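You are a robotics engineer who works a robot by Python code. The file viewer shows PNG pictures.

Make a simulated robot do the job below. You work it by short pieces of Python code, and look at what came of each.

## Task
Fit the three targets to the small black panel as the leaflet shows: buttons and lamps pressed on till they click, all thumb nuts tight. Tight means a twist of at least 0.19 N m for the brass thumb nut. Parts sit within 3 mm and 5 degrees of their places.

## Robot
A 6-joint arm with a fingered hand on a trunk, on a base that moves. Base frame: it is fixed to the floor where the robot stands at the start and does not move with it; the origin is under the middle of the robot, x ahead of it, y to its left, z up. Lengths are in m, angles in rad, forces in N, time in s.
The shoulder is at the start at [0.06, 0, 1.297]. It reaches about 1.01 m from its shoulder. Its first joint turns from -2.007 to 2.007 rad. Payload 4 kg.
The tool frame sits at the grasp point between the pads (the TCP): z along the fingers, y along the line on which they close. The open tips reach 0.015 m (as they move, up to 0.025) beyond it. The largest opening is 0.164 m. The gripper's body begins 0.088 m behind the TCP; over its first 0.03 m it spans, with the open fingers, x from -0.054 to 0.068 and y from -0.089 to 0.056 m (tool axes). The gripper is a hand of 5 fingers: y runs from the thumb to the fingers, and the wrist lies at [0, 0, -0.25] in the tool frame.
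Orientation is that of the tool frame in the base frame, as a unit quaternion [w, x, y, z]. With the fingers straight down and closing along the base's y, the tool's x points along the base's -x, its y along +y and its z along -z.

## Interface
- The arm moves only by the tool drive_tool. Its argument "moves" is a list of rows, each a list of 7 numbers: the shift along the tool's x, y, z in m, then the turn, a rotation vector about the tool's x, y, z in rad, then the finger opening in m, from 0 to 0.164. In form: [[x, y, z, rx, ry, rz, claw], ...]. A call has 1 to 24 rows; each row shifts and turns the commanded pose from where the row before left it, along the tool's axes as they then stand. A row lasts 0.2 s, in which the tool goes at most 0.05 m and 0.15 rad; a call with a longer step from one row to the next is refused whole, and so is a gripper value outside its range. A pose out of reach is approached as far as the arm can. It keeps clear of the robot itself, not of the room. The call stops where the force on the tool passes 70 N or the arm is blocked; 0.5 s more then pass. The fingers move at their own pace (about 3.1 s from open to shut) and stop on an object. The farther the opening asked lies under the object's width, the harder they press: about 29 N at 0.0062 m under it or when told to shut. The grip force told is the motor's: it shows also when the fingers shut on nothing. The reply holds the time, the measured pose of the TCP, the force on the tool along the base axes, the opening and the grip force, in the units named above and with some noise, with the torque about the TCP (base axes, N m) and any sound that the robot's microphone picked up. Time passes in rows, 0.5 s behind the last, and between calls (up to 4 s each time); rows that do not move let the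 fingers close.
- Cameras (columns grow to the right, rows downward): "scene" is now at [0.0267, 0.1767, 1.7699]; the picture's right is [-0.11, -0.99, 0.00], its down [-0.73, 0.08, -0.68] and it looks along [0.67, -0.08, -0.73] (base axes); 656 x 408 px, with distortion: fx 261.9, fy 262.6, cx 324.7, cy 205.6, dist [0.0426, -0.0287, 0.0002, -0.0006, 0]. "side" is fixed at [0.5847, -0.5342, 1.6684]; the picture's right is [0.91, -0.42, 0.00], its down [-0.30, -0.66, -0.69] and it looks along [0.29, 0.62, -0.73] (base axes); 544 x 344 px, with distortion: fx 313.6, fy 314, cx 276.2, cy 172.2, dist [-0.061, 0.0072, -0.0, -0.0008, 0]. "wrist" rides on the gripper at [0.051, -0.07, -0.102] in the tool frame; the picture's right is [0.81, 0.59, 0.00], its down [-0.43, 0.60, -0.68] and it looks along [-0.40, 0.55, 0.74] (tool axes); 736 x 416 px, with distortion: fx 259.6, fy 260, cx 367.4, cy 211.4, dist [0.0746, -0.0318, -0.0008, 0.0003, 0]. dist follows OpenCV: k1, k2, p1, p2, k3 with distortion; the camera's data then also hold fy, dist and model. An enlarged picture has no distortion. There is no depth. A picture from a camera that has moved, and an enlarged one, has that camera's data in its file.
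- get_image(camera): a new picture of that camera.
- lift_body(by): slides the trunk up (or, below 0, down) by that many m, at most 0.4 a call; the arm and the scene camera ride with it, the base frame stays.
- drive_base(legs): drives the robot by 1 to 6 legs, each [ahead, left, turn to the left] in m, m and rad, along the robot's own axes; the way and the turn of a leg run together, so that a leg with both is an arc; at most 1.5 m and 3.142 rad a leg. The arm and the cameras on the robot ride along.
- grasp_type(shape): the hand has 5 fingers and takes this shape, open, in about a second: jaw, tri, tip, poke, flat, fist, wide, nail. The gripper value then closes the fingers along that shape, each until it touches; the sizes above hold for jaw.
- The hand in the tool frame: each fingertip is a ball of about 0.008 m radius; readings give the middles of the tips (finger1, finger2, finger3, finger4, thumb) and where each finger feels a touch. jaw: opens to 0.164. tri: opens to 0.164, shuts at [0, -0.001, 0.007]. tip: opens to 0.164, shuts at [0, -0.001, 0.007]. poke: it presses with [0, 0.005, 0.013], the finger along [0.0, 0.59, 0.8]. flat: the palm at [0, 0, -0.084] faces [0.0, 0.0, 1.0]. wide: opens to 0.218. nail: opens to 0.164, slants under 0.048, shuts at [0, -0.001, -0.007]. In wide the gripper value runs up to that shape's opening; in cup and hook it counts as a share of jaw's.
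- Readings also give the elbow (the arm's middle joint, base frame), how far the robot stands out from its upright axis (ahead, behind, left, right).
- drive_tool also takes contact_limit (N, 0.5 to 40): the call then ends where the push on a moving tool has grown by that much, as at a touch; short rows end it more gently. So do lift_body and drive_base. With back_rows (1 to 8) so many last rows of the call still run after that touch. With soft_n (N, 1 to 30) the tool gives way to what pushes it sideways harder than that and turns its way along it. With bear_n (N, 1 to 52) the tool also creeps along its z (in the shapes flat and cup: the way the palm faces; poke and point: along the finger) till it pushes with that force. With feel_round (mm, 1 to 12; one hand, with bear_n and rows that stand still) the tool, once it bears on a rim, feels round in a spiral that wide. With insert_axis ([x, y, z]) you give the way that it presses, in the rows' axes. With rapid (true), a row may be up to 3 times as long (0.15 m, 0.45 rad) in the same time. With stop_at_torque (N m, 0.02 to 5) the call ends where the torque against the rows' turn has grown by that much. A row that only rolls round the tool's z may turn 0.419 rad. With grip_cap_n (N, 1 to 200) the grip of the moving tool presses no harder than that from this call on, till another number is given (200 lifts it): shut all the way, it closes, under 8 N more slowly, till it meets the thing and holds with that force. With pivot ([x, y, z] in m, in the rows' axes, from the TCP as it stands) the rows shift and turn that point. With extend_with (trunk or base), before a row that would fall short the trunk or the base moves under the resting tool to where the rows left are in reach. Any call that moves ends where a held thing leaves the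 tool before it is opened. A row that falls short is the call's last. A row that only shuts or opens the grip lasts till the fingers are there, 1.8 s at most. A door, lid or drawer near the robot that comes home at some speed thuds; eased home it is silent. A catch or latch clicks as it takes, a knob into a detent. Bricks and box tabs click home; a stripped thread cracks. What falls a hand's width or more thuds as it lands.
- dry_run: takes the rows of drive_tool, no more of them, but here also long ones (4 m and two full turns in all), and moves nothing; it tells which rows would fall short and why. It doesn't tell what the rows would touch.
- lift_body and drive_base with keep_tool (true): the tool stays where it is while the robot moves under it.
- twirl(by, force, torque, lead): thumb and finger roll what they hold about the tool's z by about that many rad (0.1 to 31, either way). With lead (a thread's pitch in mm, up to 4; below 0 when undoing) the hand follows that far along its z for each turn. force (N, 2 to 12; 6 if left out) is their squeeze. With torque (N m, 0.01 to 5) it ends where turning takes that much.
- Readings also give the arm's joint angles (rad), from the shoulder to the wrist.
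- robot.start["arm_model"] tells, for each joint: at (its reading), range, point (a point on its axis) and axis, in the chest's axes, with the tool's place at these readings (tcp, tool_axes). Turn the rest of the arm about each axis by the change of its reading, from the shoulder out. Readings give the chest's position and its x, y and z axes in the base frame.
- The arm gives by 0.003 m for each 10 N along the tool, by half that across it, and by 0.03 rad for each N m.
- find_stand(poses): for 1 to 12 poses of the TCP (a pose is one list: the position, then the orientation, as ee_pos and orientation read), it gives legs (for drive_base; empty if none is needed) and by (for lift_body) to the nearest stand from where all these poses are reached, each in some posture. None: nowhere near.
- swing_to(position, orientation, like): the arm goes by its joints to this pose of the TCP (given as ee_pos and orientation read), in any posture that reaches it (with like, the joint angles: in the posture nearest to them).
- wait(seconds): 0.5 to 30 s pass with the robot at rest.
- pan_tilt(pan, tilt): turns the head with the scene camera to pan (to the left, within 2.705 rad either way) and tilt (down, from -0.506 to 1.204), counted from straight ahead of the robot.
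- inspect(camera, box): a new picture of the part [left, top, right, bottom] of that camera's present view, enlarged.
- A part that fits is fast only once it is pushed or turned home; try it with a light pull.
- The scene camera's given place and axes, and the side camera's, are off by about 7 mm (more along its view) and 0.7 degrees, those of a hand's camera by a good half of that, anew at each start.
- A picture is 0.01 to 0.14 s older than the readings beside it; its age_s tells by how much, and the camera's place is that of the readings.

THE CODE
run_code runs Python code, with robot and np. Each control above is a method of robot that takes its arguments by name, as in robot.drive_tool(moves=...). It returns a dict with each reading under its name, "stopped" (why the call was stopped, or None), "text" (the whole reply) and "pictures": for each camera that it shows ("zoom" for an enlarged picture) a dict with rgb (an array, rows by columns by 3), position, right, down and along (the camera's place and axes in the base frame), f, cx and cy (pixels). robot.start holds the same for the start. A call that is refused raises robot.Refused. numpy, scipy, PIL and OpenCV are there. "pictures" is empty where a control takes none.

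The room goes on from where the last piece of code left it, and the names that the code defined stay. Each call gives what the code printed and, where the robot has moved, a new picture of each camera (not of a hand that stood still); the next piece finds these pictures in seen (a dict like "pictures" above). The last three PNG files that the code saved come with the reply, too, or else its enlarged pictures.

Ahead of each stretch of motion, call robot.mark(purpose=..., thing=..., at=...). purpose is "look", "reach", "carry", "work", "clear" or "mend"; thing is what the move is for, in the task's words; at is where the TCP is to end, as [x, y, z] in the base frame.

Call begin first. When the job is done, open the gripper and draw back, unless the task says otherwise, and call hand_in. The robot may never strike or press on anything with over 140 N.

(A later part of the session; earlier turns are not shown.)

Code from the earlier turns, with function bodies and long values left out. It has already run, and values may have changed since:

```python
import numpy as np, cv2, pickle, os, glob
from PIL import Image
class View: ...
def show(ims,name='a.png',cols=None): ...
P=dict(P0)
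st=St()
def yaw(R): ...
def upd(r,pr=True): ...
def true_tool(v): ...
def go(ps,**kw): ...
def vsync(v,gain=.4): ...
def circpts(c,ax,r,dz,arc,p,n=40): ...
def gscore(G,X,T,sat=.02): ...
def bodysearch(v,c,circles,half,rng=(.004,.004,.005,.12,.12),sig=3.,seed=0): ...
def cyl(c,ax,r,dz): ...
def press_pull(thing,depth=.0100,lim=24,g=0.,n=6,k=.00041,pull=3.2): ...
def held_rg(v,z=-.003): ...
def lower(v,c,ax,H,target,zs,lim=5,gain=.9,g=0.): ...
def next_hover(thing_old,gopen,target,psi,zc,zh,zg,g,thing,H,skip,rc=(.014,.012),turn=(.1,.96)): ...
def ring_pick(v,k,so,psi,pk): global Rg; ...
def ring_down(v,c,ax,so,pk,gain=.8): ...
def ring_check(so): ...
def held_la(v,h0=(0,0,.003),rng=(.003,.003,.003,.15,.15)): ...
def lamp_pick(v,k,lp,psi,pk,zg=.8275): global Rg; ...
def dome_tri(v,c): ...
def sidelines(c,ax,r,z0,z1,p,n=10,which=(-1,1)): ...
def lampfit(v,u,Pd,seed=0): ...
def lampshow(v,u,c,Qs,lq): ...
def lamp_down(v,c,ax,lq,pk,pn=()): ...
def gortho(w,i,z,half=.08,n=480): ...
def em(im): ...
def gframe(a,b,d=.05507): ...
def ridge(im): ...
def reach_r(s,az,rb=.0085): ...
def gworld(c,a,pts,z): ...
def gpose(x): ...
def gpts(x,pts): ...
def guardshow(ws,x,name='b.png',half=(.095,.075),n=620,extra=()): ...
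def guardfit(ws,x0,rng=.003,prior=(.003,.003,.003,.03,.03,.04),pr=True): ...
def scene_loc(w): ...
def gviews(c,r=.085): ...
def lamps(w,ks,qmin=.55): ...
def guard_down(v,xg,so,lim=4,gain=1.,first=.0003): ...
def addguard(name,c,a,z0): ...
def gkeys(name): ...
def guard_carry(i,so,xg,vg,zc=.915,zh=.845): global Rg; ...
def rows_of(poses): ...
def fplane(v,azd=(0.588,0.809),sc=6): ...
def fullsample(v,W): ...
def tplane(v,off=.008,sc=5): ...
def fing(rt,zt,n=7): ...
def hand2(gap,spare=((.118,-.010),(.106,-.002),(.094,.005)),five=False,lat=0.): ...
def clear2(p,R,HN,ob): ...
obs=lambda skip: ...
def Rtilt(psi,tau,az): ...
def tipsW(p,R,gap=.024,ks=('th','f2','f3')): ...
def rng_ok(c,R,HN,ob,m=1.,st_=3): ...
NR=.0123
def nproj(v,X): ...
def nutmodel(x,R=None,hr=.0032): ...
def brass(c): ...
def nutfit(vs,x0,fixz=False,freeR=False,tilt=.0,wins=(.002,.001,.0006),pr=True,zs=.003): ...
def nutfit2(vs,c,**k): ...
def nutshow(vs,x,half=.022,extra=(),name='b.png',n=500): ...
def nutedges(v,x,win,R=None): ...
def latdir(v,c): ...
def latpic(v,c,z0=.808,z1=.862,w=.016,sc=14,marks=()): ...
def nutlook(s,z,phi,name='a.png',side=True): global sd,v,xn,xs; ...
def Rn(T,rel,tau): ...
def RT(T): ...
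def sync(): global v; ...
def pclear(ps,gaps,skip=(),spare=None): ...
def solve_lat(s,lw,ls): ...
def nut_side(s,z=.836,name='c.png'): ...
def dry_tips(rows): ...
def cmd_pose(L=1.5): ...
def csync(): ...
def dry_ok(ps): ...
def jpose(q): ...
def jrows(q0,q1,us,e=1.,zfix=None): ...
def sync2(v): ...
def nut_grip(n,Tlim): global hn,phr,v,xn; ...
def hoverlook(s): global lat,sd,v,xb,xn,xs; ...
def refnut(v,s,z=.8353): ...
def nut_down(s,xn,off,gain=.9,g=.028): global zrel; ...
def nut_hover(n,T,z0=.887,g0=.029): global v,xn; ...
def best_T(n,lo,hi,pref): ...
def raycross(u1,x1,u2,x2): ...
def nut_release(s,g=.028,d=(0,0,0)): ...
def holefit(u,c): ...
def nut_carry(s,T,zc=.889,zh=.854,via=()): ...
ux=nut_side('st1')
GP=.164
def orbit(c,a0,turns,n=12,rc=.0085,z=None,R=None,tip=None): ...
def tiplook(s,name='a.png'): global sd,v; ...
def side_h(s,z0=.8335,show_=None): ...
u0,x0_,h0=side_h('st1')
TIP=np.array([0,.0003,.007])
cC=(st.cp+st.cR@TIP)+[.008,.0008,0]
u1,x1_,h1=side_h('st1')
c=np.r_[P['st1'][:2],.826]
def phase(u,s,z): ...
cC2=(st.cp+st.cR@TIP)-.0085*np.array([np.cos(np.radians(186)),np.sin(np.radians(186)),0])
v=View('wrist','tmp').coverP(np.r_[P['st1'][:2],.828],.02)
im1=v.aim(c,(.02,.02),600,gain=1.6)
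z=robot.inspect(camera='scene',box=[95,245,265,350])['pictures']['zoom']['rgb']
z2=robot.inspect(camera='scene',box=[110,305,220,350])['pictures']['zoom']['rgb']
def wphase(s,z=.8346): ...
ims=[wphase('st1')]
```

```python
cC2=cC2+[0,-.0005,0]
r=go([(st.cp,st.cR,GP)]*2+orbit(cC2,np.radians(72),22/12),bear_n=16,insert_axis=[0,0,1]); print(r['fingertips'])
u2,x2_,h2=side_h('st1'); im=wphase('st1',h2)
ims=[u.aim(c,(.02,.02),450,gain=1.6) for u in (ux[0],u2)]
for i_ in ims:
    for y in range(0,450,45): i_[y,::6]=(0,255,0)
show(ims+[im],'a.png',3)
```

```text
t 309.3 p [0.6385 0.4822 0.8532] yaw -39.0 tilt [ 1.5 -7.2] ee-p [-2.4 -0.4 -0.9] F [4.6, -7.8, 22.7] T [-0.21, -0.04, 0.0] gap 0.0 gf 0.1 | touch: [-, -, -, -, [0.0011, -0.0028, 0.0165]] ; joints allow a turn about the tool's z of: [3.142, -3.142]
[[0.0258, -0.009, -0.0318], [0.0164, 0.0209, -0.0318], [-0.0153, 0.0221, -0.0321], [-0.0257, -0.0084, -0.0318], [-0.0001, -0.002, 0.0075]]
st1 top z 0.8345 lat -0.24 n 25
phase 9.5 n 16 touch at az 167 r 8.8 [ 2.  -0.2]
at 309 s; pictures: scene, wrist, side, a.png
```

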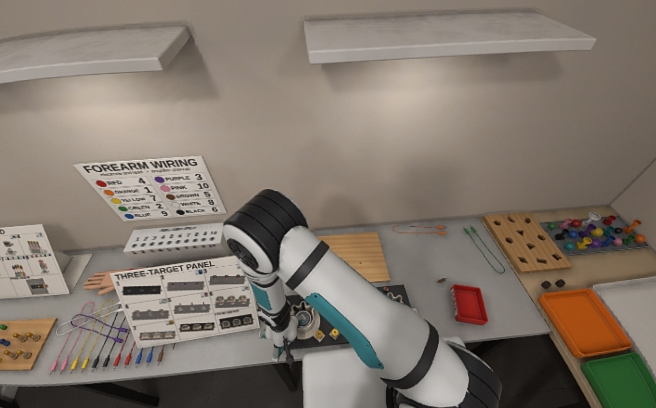

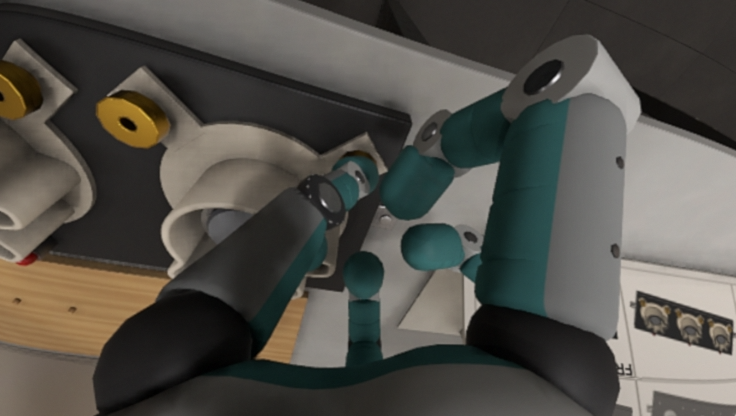

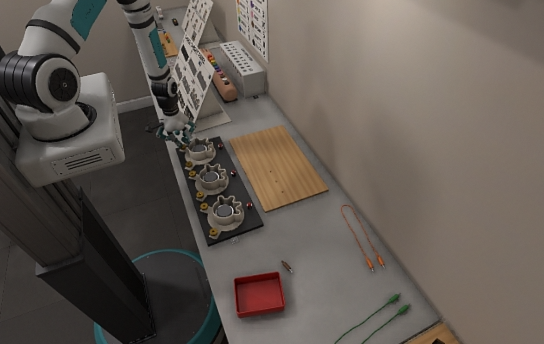

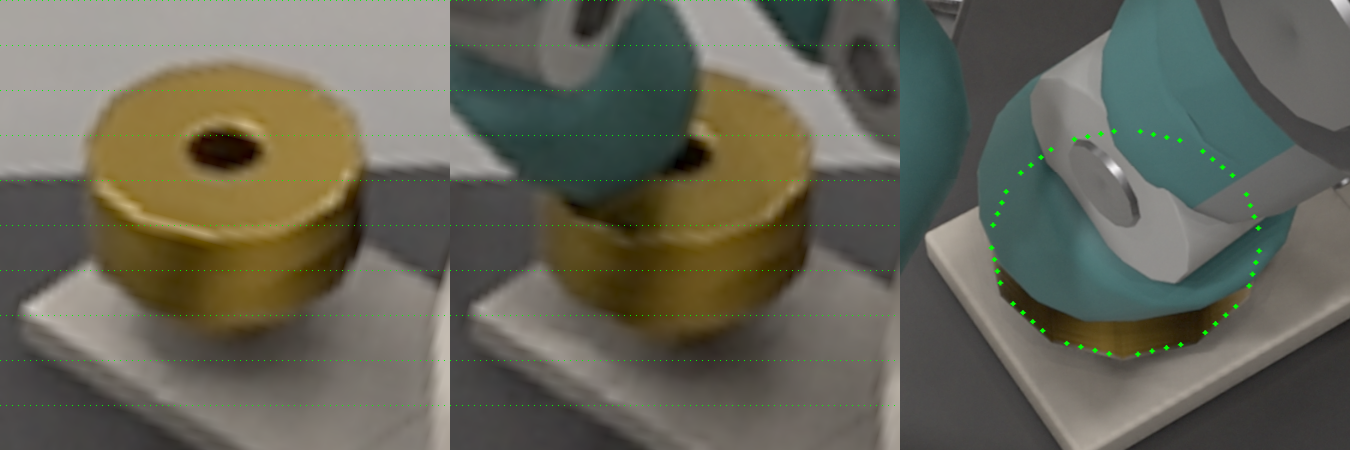

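```python
def roll(axis,ang,N=None,tq=None,pre=None,step=.40,lead=0,tail=0,dz=None):
    """roll the hand about the vertical line through axis (commanded coordinates); +ang is clockwise from above"""
    pre=np.zeros(3) if pre is None else np.array(pre,float); pv=(np.r_[axis[:2],st.cp[2]]-pre*[1,1,0]-st.cp)@st.cR; pv[2]=0
    n=int(np.ceil(abs(ang)/step)); rows=([[*(pre@st.cR),0,0,0,GP]] if np.abs(pre).max()>0 else [])+[[0,0,0,0,0,0,GP]]*lead+[[0,0,0,0,0,ang/n,GP]]*n+[[0,0,0,0,0,0,GP]]*tail
    kw=dict(pivot=pv.tolist())
    if N: kw.update(bear_n=N,insert_axis=[0,0,1])
    if tq: kw['stop_at_torque']=tq
    y0=yaw(st.cR); psi0=st.psi; r=robot.drive_tool(moves=rows,**kw); upd(r); csync(); d=(yaw(st.cR)-y0+ang+np.pi)%(2*np.pi)-np.pi-ang
    if abs(d)>abs(ang)+.1: d+=2*np.pi*np.sign(ang)
    st.psi=psi0+d; F=np.array(r['force']); lev=st.cp-np.r_[axis[:2],st.cp[2]]; print('turned %.0f'%-np.degrees(d),'pivot',(pv*1e3).round(1),'torque about stud %.3f'%(r['torque'][2]+np.cross(lev,F)[2]),r['joint angles'])
    return r
csync(); tipc=st.cp+st.cR@TIP; a=np.radians(163); pre=np.r_[cC2[:2]+.0085*np.array([np.cos(a),np.sin(a)])-tipc[:2],0]; print(pre*1e3)
r=roll(cC2,np.radians(165),N=15,pre=pre,lead=1)
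u3,x3_,h3=side_h('st1'); im=wphase('st1',h3)
ims=[u.aim(c,(.02,.02),450,gain=1.6) for u in (ux[0],u2,u3)]
for i_ in ims:
    for y in range(0,450,45): i_[y,::6]=(0,255,0)
show(ims+[im],'a.png',4)
```

```text
[-2.102  -3.9347  0.    ]
Traceback (most recent call last):
  File "code168", line 13, in <module>
    r=roll(cC2,np.radians(165),N=15,pre=pre,lead=1)
  File "code168", line 8, in roll
    y0=yaw(st.cR); psi0=st.psi; r=robot.drive_tool(moves=rows,**kw); upd(r); csync(); d=(yaw(st.cR)-y0+ang+np.pi)%(2*np.pi)-np.pi-ang
                                  ~~~~~~~~~~~~~~~~^^^^^^^^^^^^^^^^^
Refused: row 3 steps farther than a row can; nothing moved
at 309 s; pictures: scene, wrist, side
```

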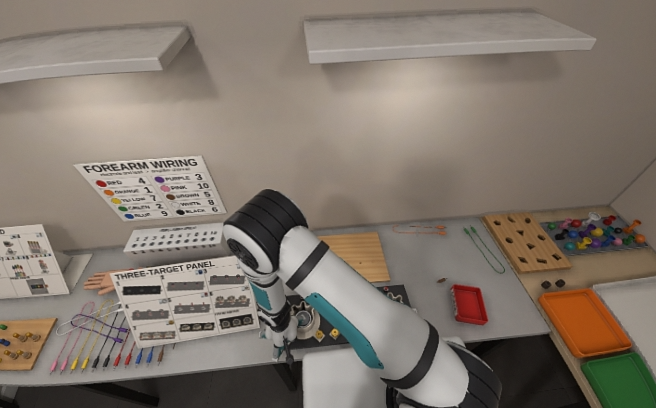

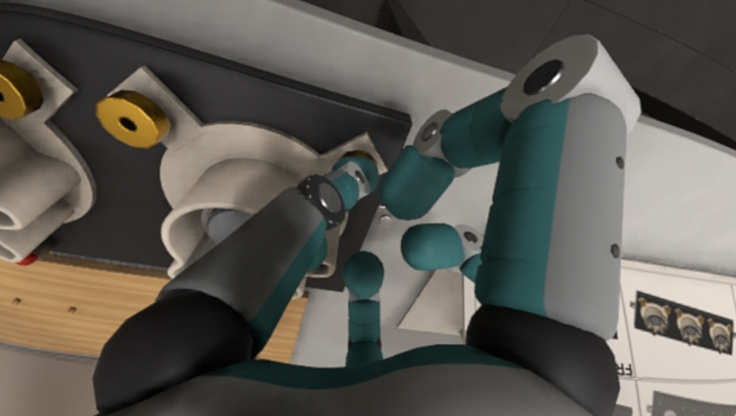

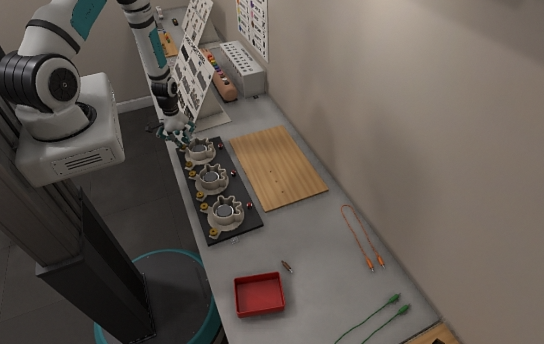

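```python
r=roll(cC2,np.radians(165),N=15,pre=pre,lead=1,step=.148)
u3,x3_,h3=side_h('st1'); im=wphase('st1',h3)
ims=[u.aim(c,(.02,.02),450,gain=1.6) for u in (ux[0],u2,u3)]
for i_ in ims:
    for y in range(0,450,45): i_[y,::6]=(0,255,0)
show(ims+[im],'a.png',4)
```

```text
t 314.2 p [0.6496 0.4809 0.8501] yaw 155.9 tilt [-0.9  1.1] ee-p [-1.1 -1.4 -0. ] F [-6.3, 2.3, 16.7] T [0.04, 0.09, 0.0] gap 0.0 gf 0.0 | touch: [-, -, -, -, [0.0002, -0.0001, 0.0151]] ; joints allow a turn about the tool's z of: [0.349, -5.934]
turned 165 pivot [-7.9  3.5  0. ] torque about stud 0.018 [-0.827, 1.011, 0.0, 2.046, 0.031, 0.086, 2.782]
st1 top z 0.8341 lat 0.10 n 28
phase 24.6 n 16 touch at az 6 r 7.8 [-0.4  1.3]
at 314 s; pictures: scene, wrist, side, a.png
```

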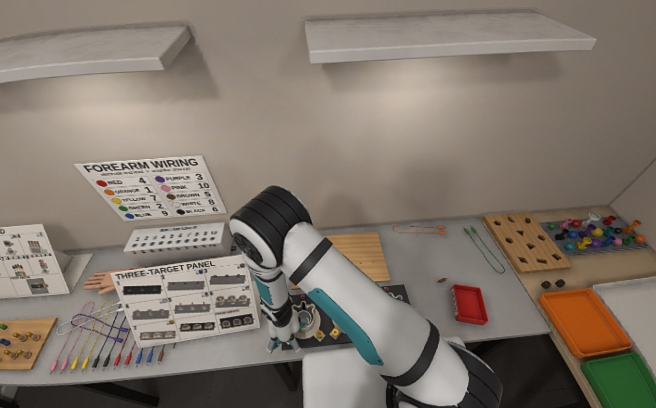

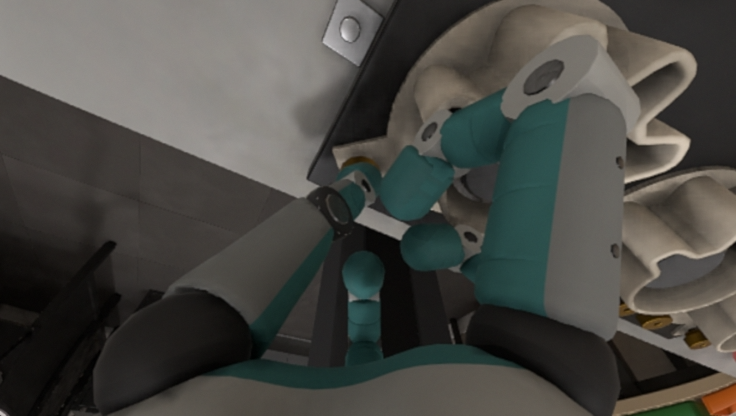

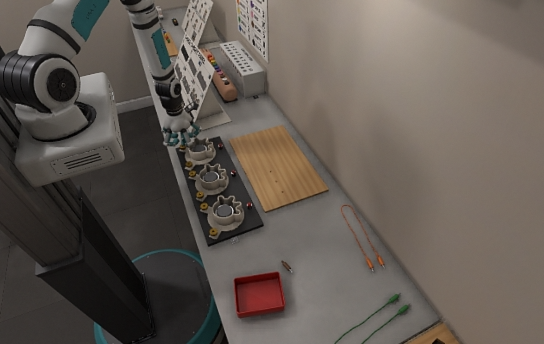

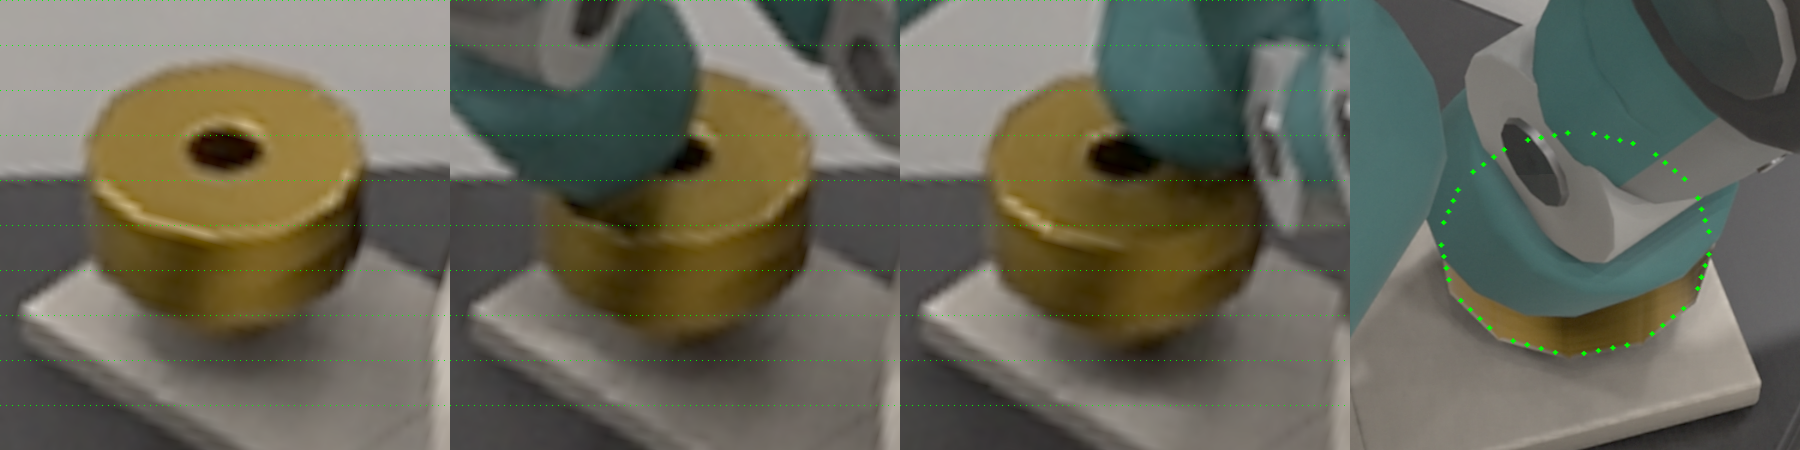

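```python
def raw(rows,**kw):
    y0=yaw(st.cR); psi0=st.psi; ang=sum(q[5] for q in rows); r=robot.drive_tool(moves=[list(map(float,q)) for q in rows],**kw); upd(r); csync()
    d=(yaw(st.cR)-y0)%(2*np.pi); d=min([d+2*np.pi*k for k in (-2,-1,0,1)],key=lambda x:abs(x+ang) if not r['stopped'] else abs(x+ang/2)); st.psi=psi0+d; raw.turned=-d
    print('   turned %.0f  q5,6,7'%-np.degrees(d),r['joint angles'][4:]); return r
def shift_row(d,rz=0.): return [*(np.array(d,float)@st.cR),0,0,rz,GP]
def roll_rows(ang,step=.415):
    n=max(1,int(np.ceil(abs(ang)/step))); return [[0,0,0,0,0,ang/n,GP]]*n
ax1=cC2+[-.001,.0004,0]; d=np.r_[(ax1-st.cp)[:2],0]
robot.mark(purpose='work',thing='thumb nut',at=[*P['st1'][:2],.848])
rows=[shift_row([0,0,.008]),shift_row(d+[0,0,.002])]+roll_rows(-5.68)
r=raw(rows); print(r['fingertips'][4]); tiplook('st1')
```

```text
t 318.0 p [0.6428 0.4783 0.8543] yaw 121.6 tilt [ 1.4 -4.5] ee-p [-1.3  0.8  1.4] F [-0.5, -0.6, 0.0] T [0.01, 0.01, -0.03] gap 0.0 gf 0.0 | joints allow a turn about the tool's z of: [5.934, -0.175]
   turned -325  q5,6,7 [-0.056, 0.077, -2.8]
[0.0001, 0.0012, 0.0075]
tip-stud [ 0.1 -0.6] tip bottom z 0.8393
at 318 s; pictures: scene, wrist, side, a.png
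```

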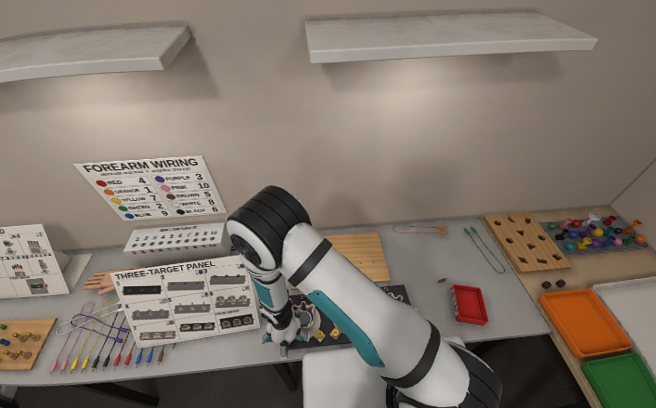

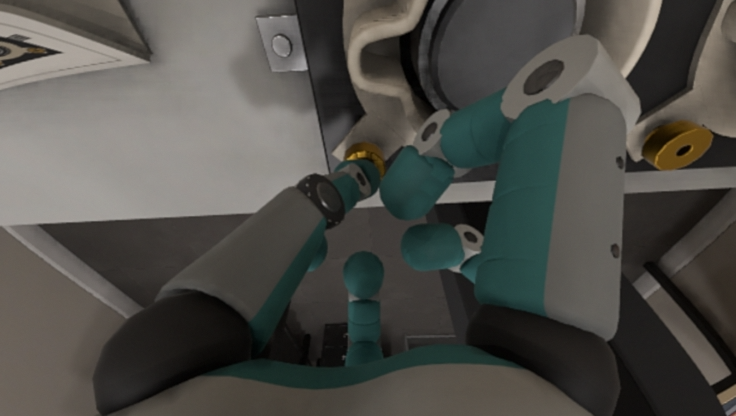

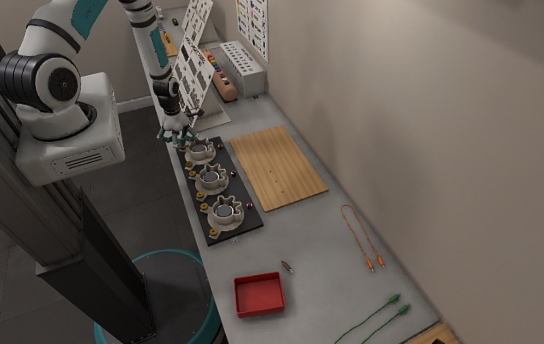

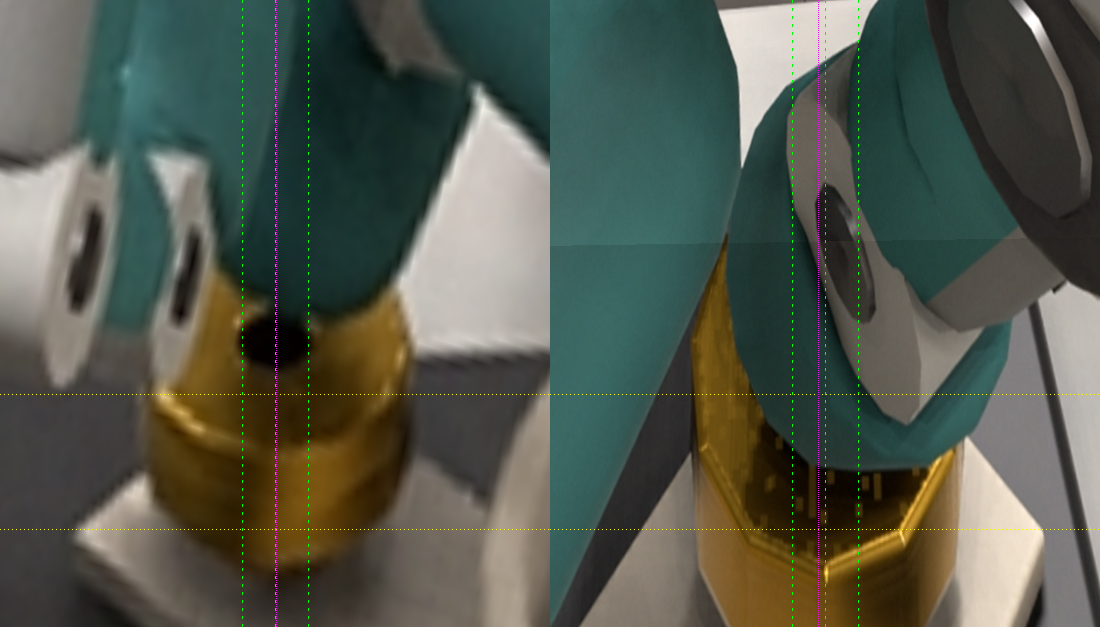

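```python
def check(s,z0=.8335,name='a.png',ref=None):
    u,x,h=side_h(s,z0); im=wphase(s,h); c=np.r_[P[s][:2],.826]; i_=u.aim(c,(.02,.02),450,gain=1.6)
    for y in range(0,450,45): i_[y,::6]=(0,255,0)
    show([i_,im],name,2); return h
wphase('st1',.8341)
rows=[shift_row([0,.0005,-.005]),shift_row([0,0,-.003])]+roll_rows(5.7)
r=raw(rows,bear_n=14,insert_axis=[0,0,1],stop_at_torque=.24); h=check('st1')
```

```text
phase 23.8 n 18 touch at az -58 r 0.9 [-0.1  0.2]
t 323.3 p [0.6424 0.4804 0.85  ] yaw 155.1 tilt [-2.9 -3.3] ee-p [-0.9 -0.3 -0.9] F [0.7, -1.9, 14.2] T [-0.04, 0.0, 0.02] gap 0.0 gf 0.1 | touch: [-, -, -, -, [0.0001, -0.0017, 0.0164]] ; joints allow a turn about the tool's z of: [0.349, -5.934]
   turned 327  q5,6,7 [0.0, 0.079, 2.845]
st1 top z 0.8335 lat 0.02 n 24
phase 1.7 n 15 touch at az 66 r 2.7 [-0.4  0.6]
at 323 s; pictures: scene, wrist, side, a.png
```

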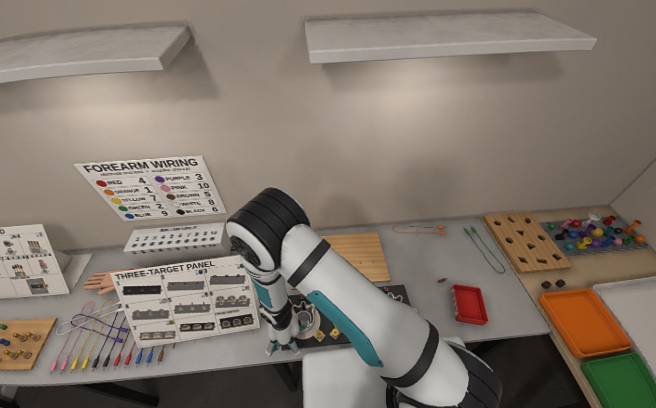

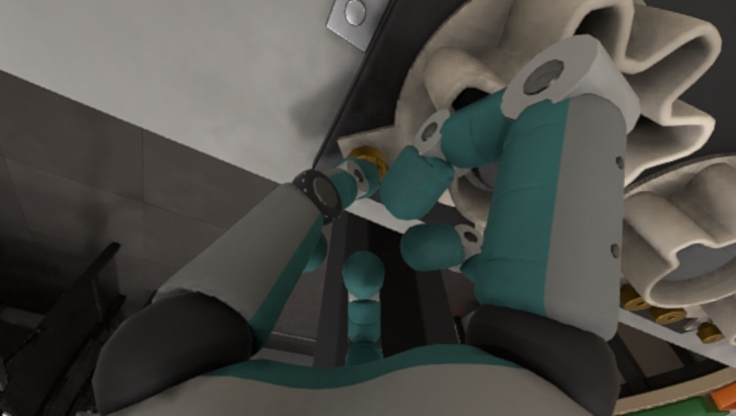

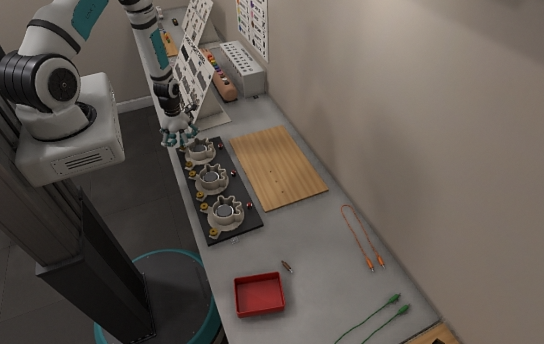

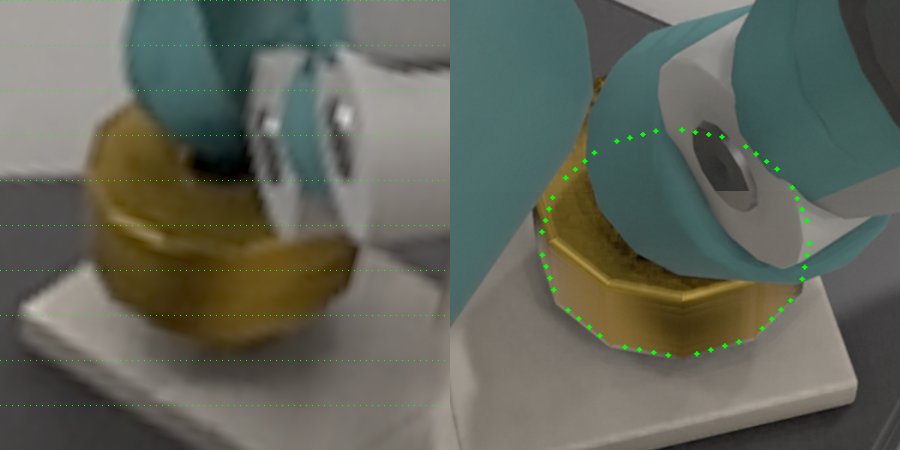

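```python
def rewind(lift,ang=None,d=(0,0)):
    ang=ang or (st.r['joint angles'][6]+2.84)
    return raw([shift_row([d[0],d[1],lift])]+roll_rows(-ang))
def stroke(down,N,tq=.24,ang=None,tail=0):
    ang=ang or (2.86-st.r['joint angles'][6])
    rows=[shift_row([0,0,-down*.6]),shift_row([0,0,-down*.4])]+roll_rows(ang)+[[0,0,0,0,0,0,GP]]*tail
    return raw(rows,bear_n=N,insert_axis=[0,0,1],stop_at_torque=tq)
r=rewind(.009,d=(0,-.0006)); h=check('st1')
r=stroke(.012,28); h=check('st1',.833,'b.png')
```

```text
t 326.8 p [0.6424 0.4784 0.8559] yaw 121.0 tilt [-2.  -3.9] ee-p [-1.2  1.2 -2.4] F [0.1, 0.3, -0.2] T [-0.03, 0.0, -0.04] gap 0.0 gf 0.0 | joints allow a turn about the tool's z of: [5.934, -0.175]
   turned -326  q5,6,7 [-0.023, 0.079, -2.819]
st1 top z 0.8333 lat -0.07 n 22
phase 2.0 n 19 touch at az -6 r 0.9 [-1.  -0.3]
t 332.2 p [0.6434 0.4803 0.8481] yaw 155.4 tilt [1.2 1.1] ee-p [-1.6 -0.6  0.2] F [-1.5, 0.4, 26.8] T [-0.02, 0.09, 0.0] gap 0.0 gf 0.0 | touch: [-, -, -, -, [-0.001, 0.002, 0.0136]] ; joints allow a turn about the tool's z of: [0.349, -5.934]
   turned 325  q5,6,7 [0.017, 0.07, 2.822]
st1 top z 0.8327 lat 0.11 n 25
phase 9.7 n 15 touch at az 142 r 0.7 [-0.3 -0.2]
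at 332 s; pictures: scene, wrist, side, a.png, b.png
```

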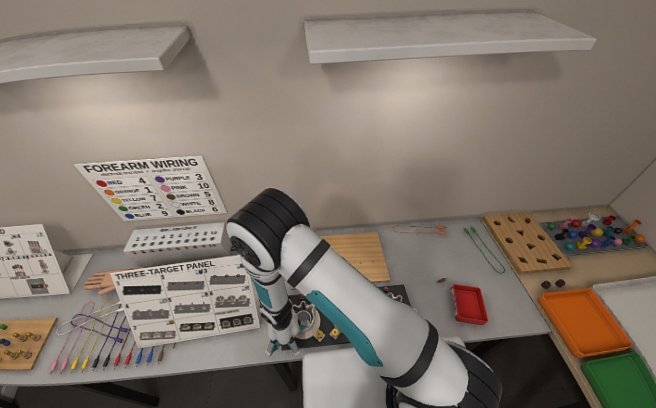

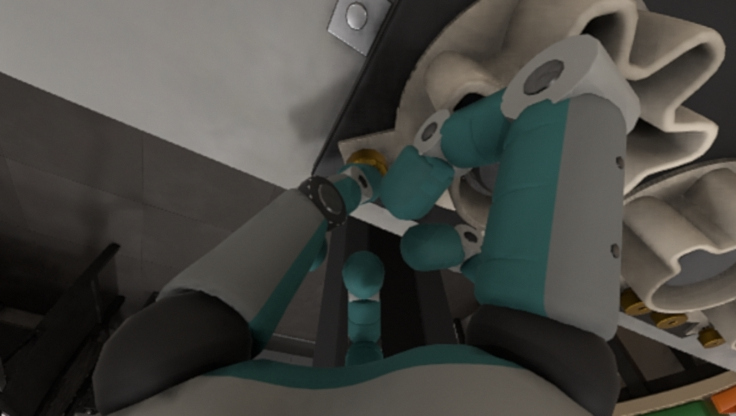

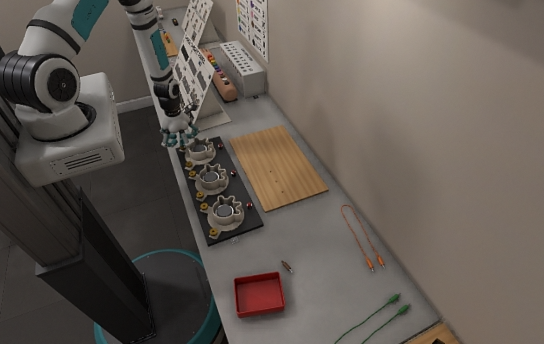

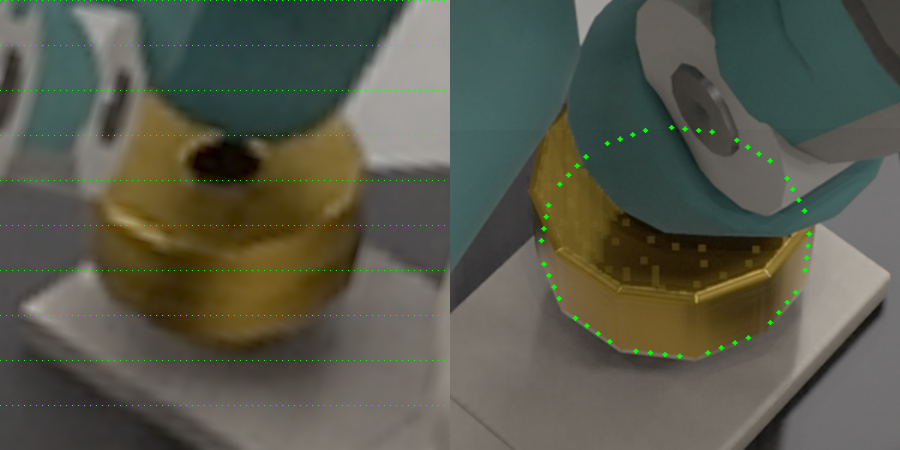

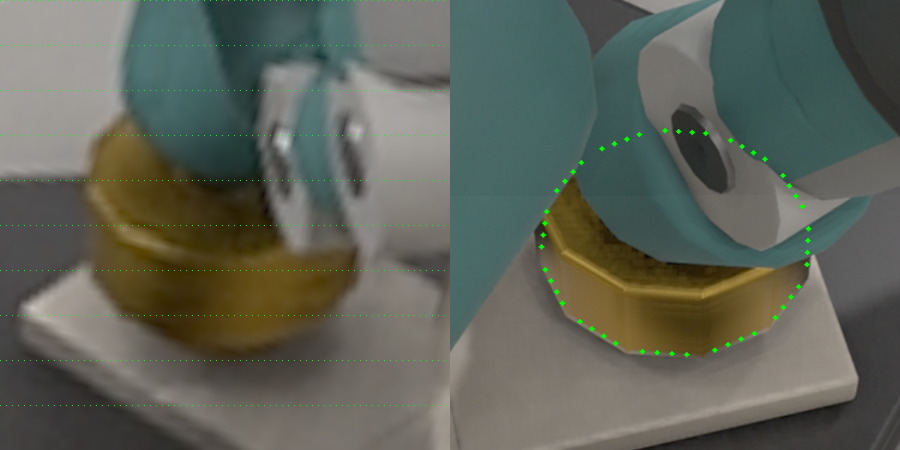

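```python
r=rewind(.013); r=stroke(.012,28); print(r['text'][-330:]); h=check('st1',.832,'b.png')
```

```text
t 335.9 p [0.6428 0.4787 0.8508] yaw 119.9 tilt [ 1. -3.] ee-p [-0.9  0.8 -0.2] F [0.5, -0.3, 0.5] T [0.0, 0.01, -0.01] gap 0.0 gf 0.0 | joints allow a turn about the tool's z of: [5.934, -0.349]
   turned -324  q5,6,7 [-0.051, 0.072, -2.773]
t 341.1 p [0.6425 0.4809 0.8473] yaw 157.2 tilt [3.7 3.5] ee-p [-0.4 -0.2 -1. ] F [-0.5, -2.2, 28.6] T [-0.09, 0.04, 0.03] gap 0.0 gf 0.1 | touch: [-, -, -, -, [-0.0005, 0.0031, 0.0136]] ; joints allow a turn about the tool's z of: [0.349, -5.934]
   turned 323  q5,6,7 [0.016, 0.065, 2.794]
rn about the tool's z of: [0.349, -5.934]
trunk travel left (down, up): [-0.874, 0.116]
robot x, y, heading: [0.3217, 0.1919, -0.003]
stands out: [0.42, 0.325, 0.361, 0.321]
chest position: [0.3228, 0.192, 1.3456]
chest axes: [[1.0, -0.0045, 0.0003], [0.0045, 1.0, -0.0013], [-0.0002, 0.0013, 1.0]]
head pan, tilt: [-0.112, 0.824]
st1 top z 0.8318 lat 0.04 n 24
phase 17.0 n 14 touch at az -139 r 0.7 [-1.1 -0. ]
at 341 s; pictures: scene, wrist, side, b.png
```

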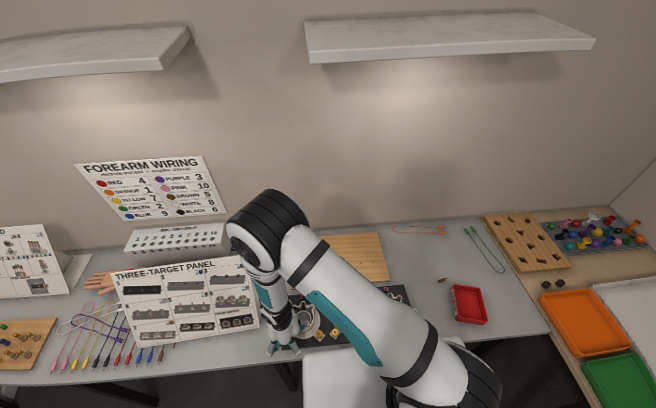

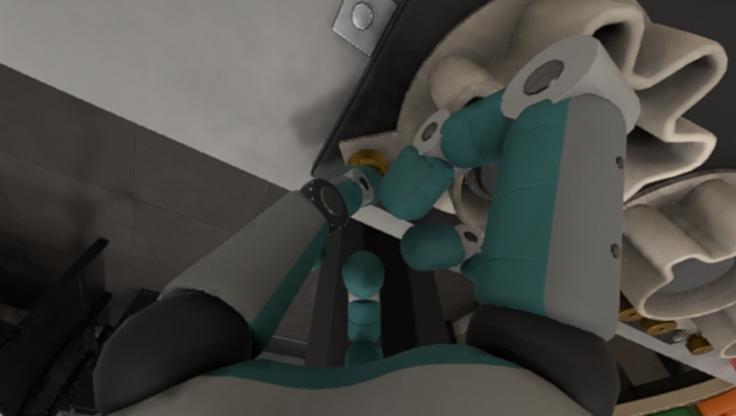

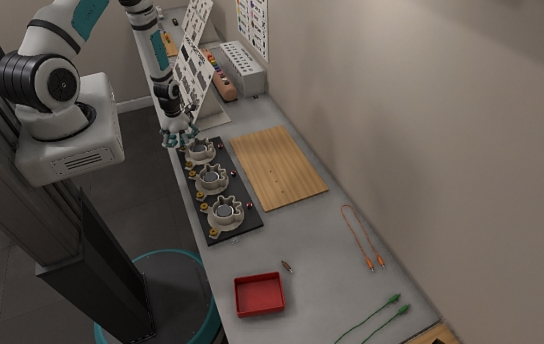

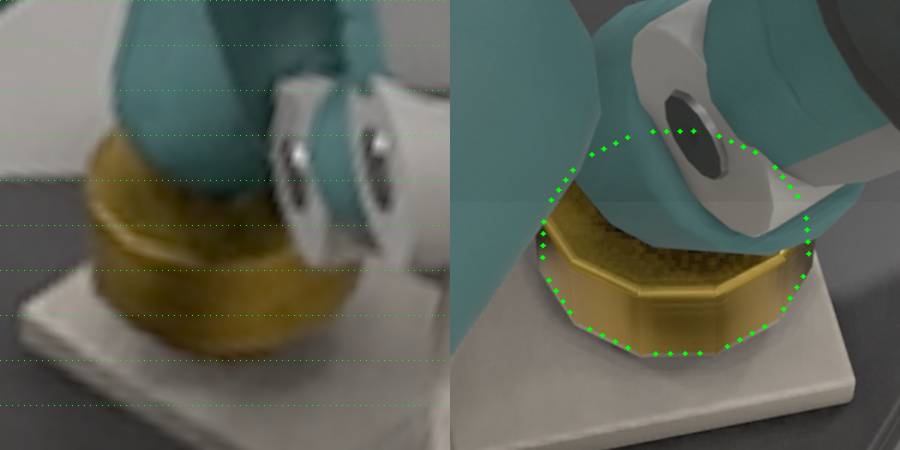

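```python
r=rewind(.0135); r=stroke(.0125,28); print(r['stopped']); h=check('st1',.8315,'b.png')
```

```text
t 345.2 p [0.6443 0.4785 0.8507] yaw 119.8 tilt [-4.5 -0.6] ee-p [-1.6 -0.3 -0.7] F [0.3, -0.3, -0.6] T [0.0, 0.04, 0.01] gap 0.0 gf 0.1 | joints allow a turn about the tool's z of: [5.934, -0.349]
   turned -323  q5,6,7 [0.045, 0.073, -2.876]
t 350.3 p [0.6459 0.4818 0.8471] yaw 151.7 tilt [0.3 3.2] ee-p [-0.9 -0.1 -0.6] F [-1.9, 4.3, 23.7] T [-0.02, 0.05, 0.03] gap 0.0 gf 0.1 | touch: [-, -, -, -, [-0.001, 0.0024, 0.0143]] ; joints allow a turn about the tool's z of: [0.175, -6.109]
   turned 329  q5,6,7 [0.058, 0.07, 2.843]
None
st1 top z 0.8320 lat 0.20 n 24
phase 8.9 n 15 touch at az 44 r 1.6 [0.3 0.4]
at 350 s; pictures: scene, wrist, side, b.png
```

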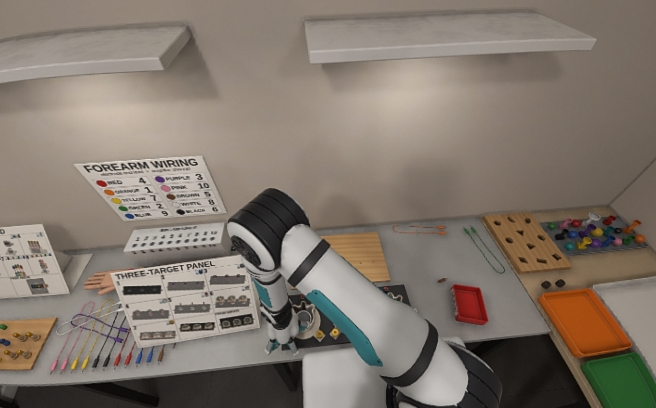

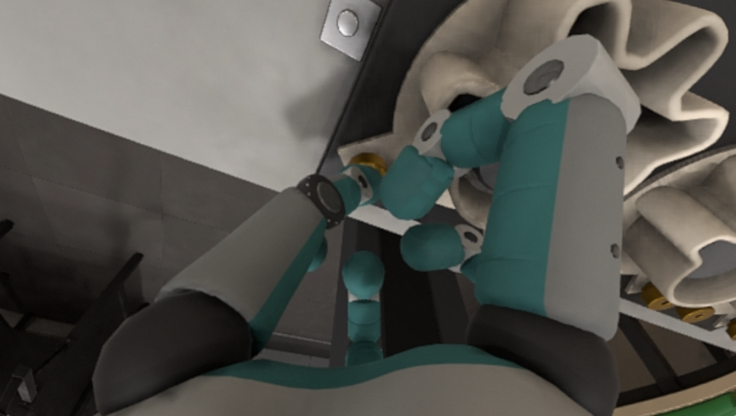

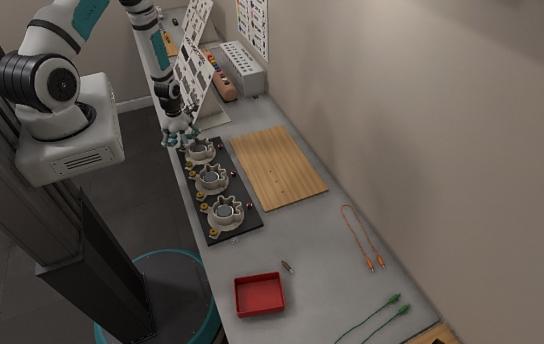

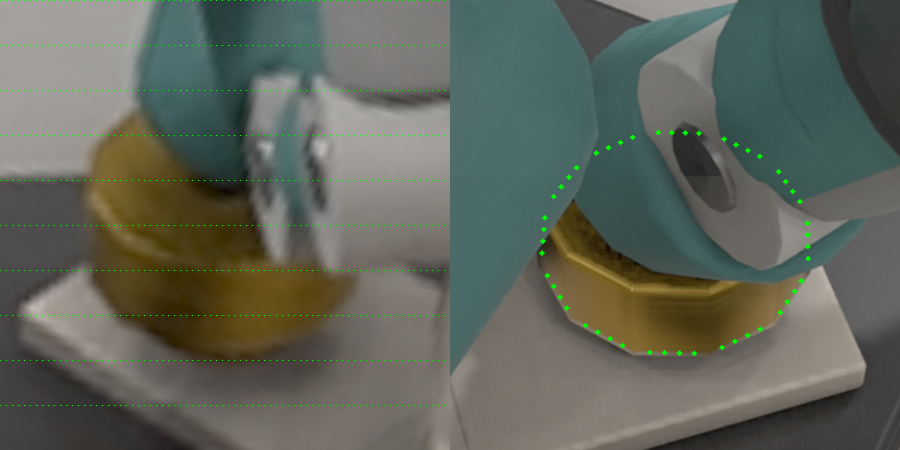

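```python
def centre(s,z):
    v=View('wrist','tmp').coverP(np.r_[P[s][:2],z-.007],.02); out=[]
    for ph in np.radians([0,7.5,15,22.5]):
        try:
            x=nutfit([v],np.r_[P[s][:2],z,ph],fixz=True,wins=(.003,.0012,.0006),pr=False); out.append((nutfit.cost-.01*nutfit.n,x,nutfit.n))
        except Exception: pass
    k,x,n=min(out,key=lambda a:a[0]); pt,Rt=true_tool(v); d=x[:3]-pt; print(s,'phase %.1f'%(np.degrees(x[3])%30),'n',n,'nut-TCP',(d*1e3).round(1),'by reading',((np.r_[P[s][:2],z]-np.array(st.r['ee_pos']))*1e3).round(1)); centre.x=x; centre.v=v
    return d
r=rewind(.0125,ang=2.05,d=(-.002,-.0005)); d=centre('st1',.832); tiplook('st1')
```

```text
t 352.1 p [0.6411 0.4791 0.8503] yaw -91.1 tilt [3.3 1. ] ee-p [2.1 0.1 1.6] F [-1.2, 0.5, 2.5] T [0.02, 0.04, 0.01] gap 0.0 gf 0.0 | touch: [-, -, -, -, [-0.0004, -0.0061, 0.0178]] ; joints allow a turn about the tool's z of: [2.269, -4.014]
   turned -117  q5,6,7 [0.0, 0.063, 0.859]
st1 phase 9.5 n 23 nut-TCP [ -0.2  -0.3 -18.3] by reading [ -0.8  -0.4 -19.9]
tip-stud [-1.   0.3] tip bottom z 0.8353
at 352 s; pictures: scene, wrist, side, a.png
```

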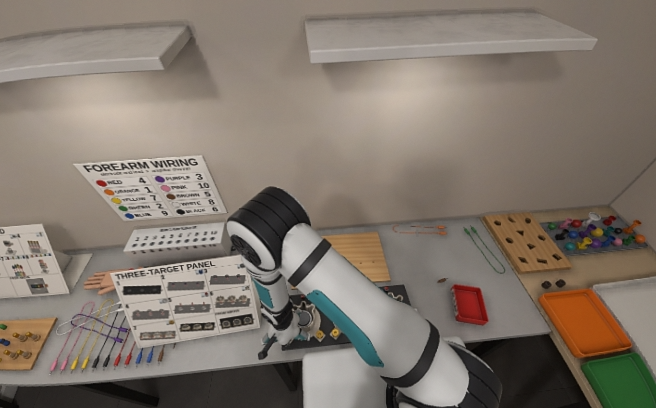

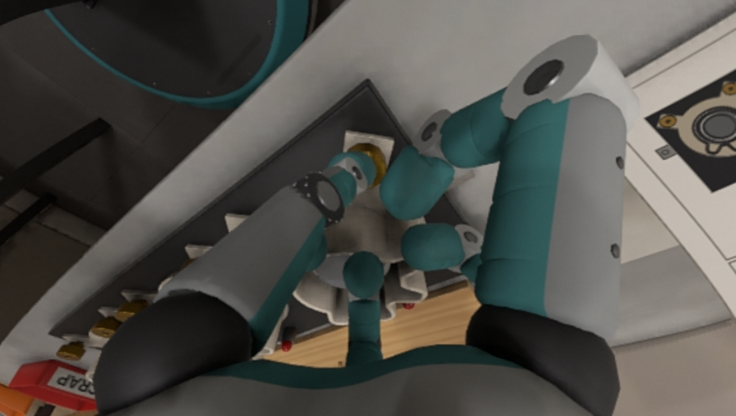

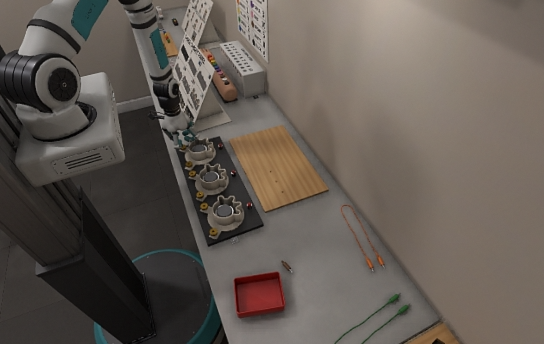

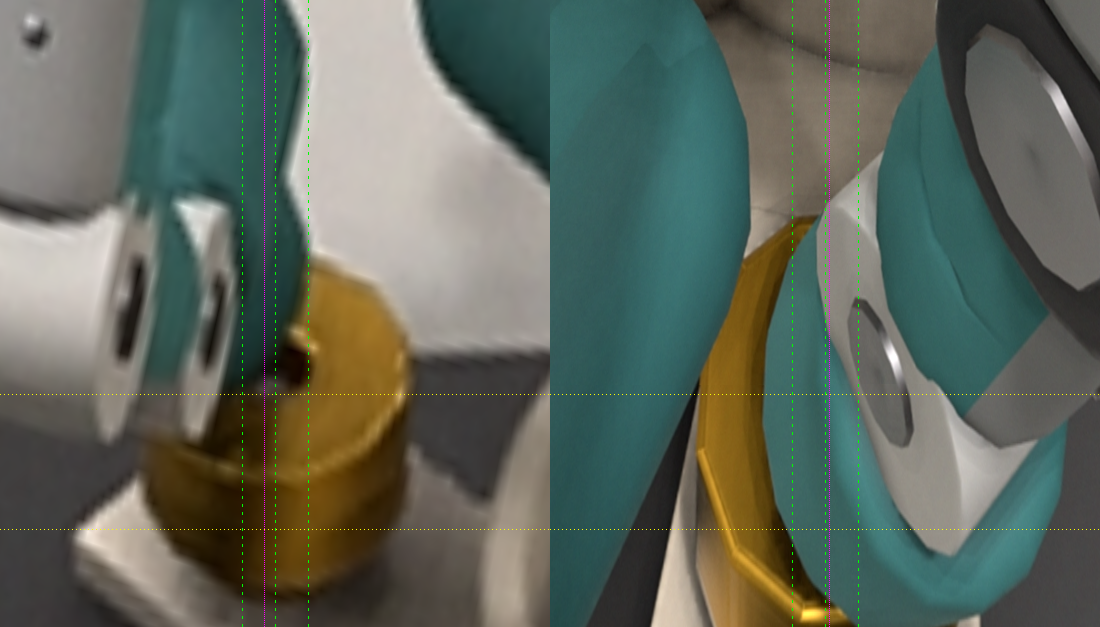

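```python
r=raw([shift_row([0,0,.004]),shift_row([0,0,0]),shift_row([0,0,0])]); print(r['fingertips'][4],r.get('touch')); d=centre('st1',.832)
```

```text
t 353.4 p [0.6403 0.4805 0.854 ] yaw -91.2 tilt [3.  1.7] ee-p [-1.  -0.9 -0.2] F [0.1, 0.4, 0.7] T [-0.01, -0.02, -0.02] gap 0.0 gf 0.0 | mean force: [0.22, 0.18, 0.02] ; joints allow a turn about the tool's z of: [2.269, -4.014]
   turned 0  q5,6,7 [-0.009, 0.066, 0.873]
[0.0001, -0.0003, 0.0055] None
st1 phase 8.9 n 21 nut-TCP [  1.8  -1.2 -22. ] by reading [  3.1  -0.8 -21.8]
at 353 s; pictures: scene, wrist, side, 1631_zoom.png, 1632_zoom.png
```

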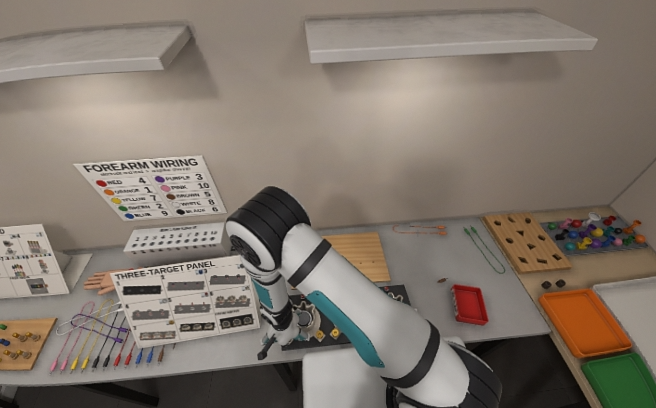

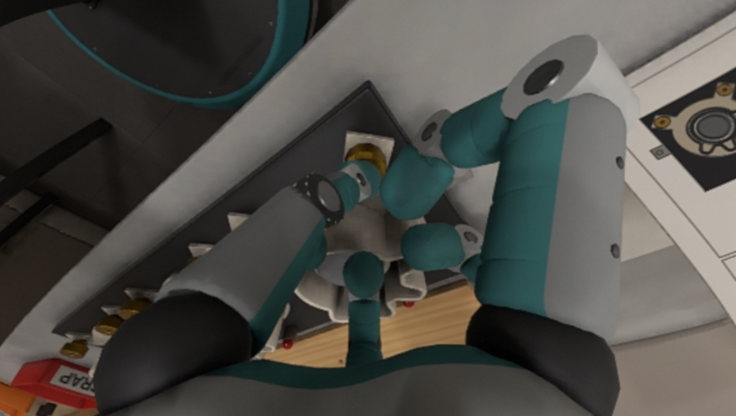

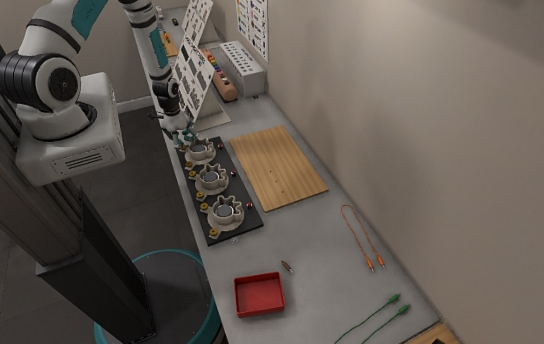

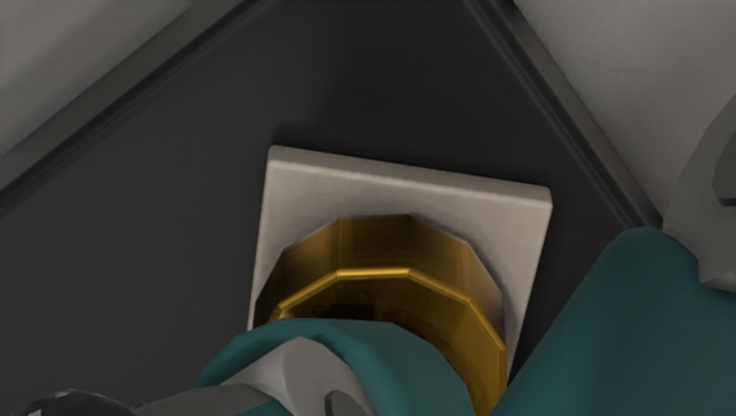

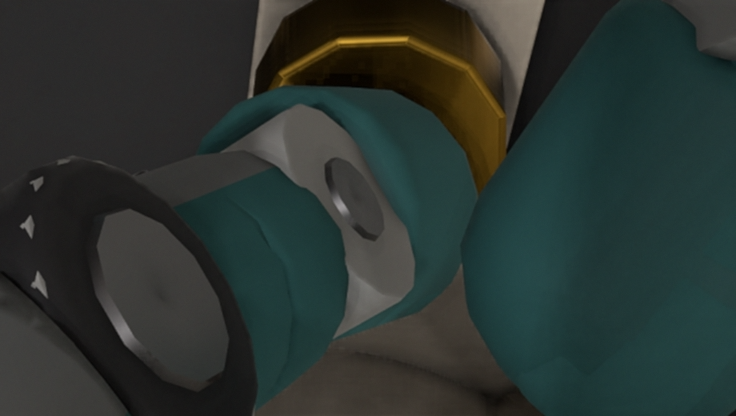

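```python
rows=[shift_row([.0017,-.001,-.006]),shift_row([0,0,-.006]),shift_row([0,0,-.005]),shift_row([0,0,0]),shift_row([0,0,0])]+roll_rows(1.5,.125)
r=raw(rows,bear_n=42,insert_axis=[0,0,1],stop_at_torque=.25); print(r['stopped'],r['fingertips']); d=centre('st1',.832)
```

```text
t 357.6 p [0.645  0.4801 0.8442] yaw -177.1 tilt [6.5 1.5] ee-p [-0.7  0.2 -0.9] F [3.6, 0.2, 38.7] T [-0.2, -0.02, 0.1] gap 0.0 gf 0.0 | touch: [-, -, -, -, [-0.0009, 0.0056, 0.0115]] ; joints allow a turn about the tool's z of: [0.873, -5.585]
   turned 86  q5,6,7 [-0.042, 0.063, 2.398]
None [[0.0258, -0.009, -0.0318], [0.0164, 0.0209, -0.0318], [-0.0153, 0.0221, -0.0321], [-0.0257, -0.0084, -0.0318], [0.0005, 0.0025, 0.0015]]
st1 phase 2.6 n 16 nut-TCP [ -3.   -2.1 -12.2] by reading [ -1.9  -1.5 -11.3]
at 358 s; pictures: scene, wrist, side, 1640_zoom.png, 1641_zoom.png
```

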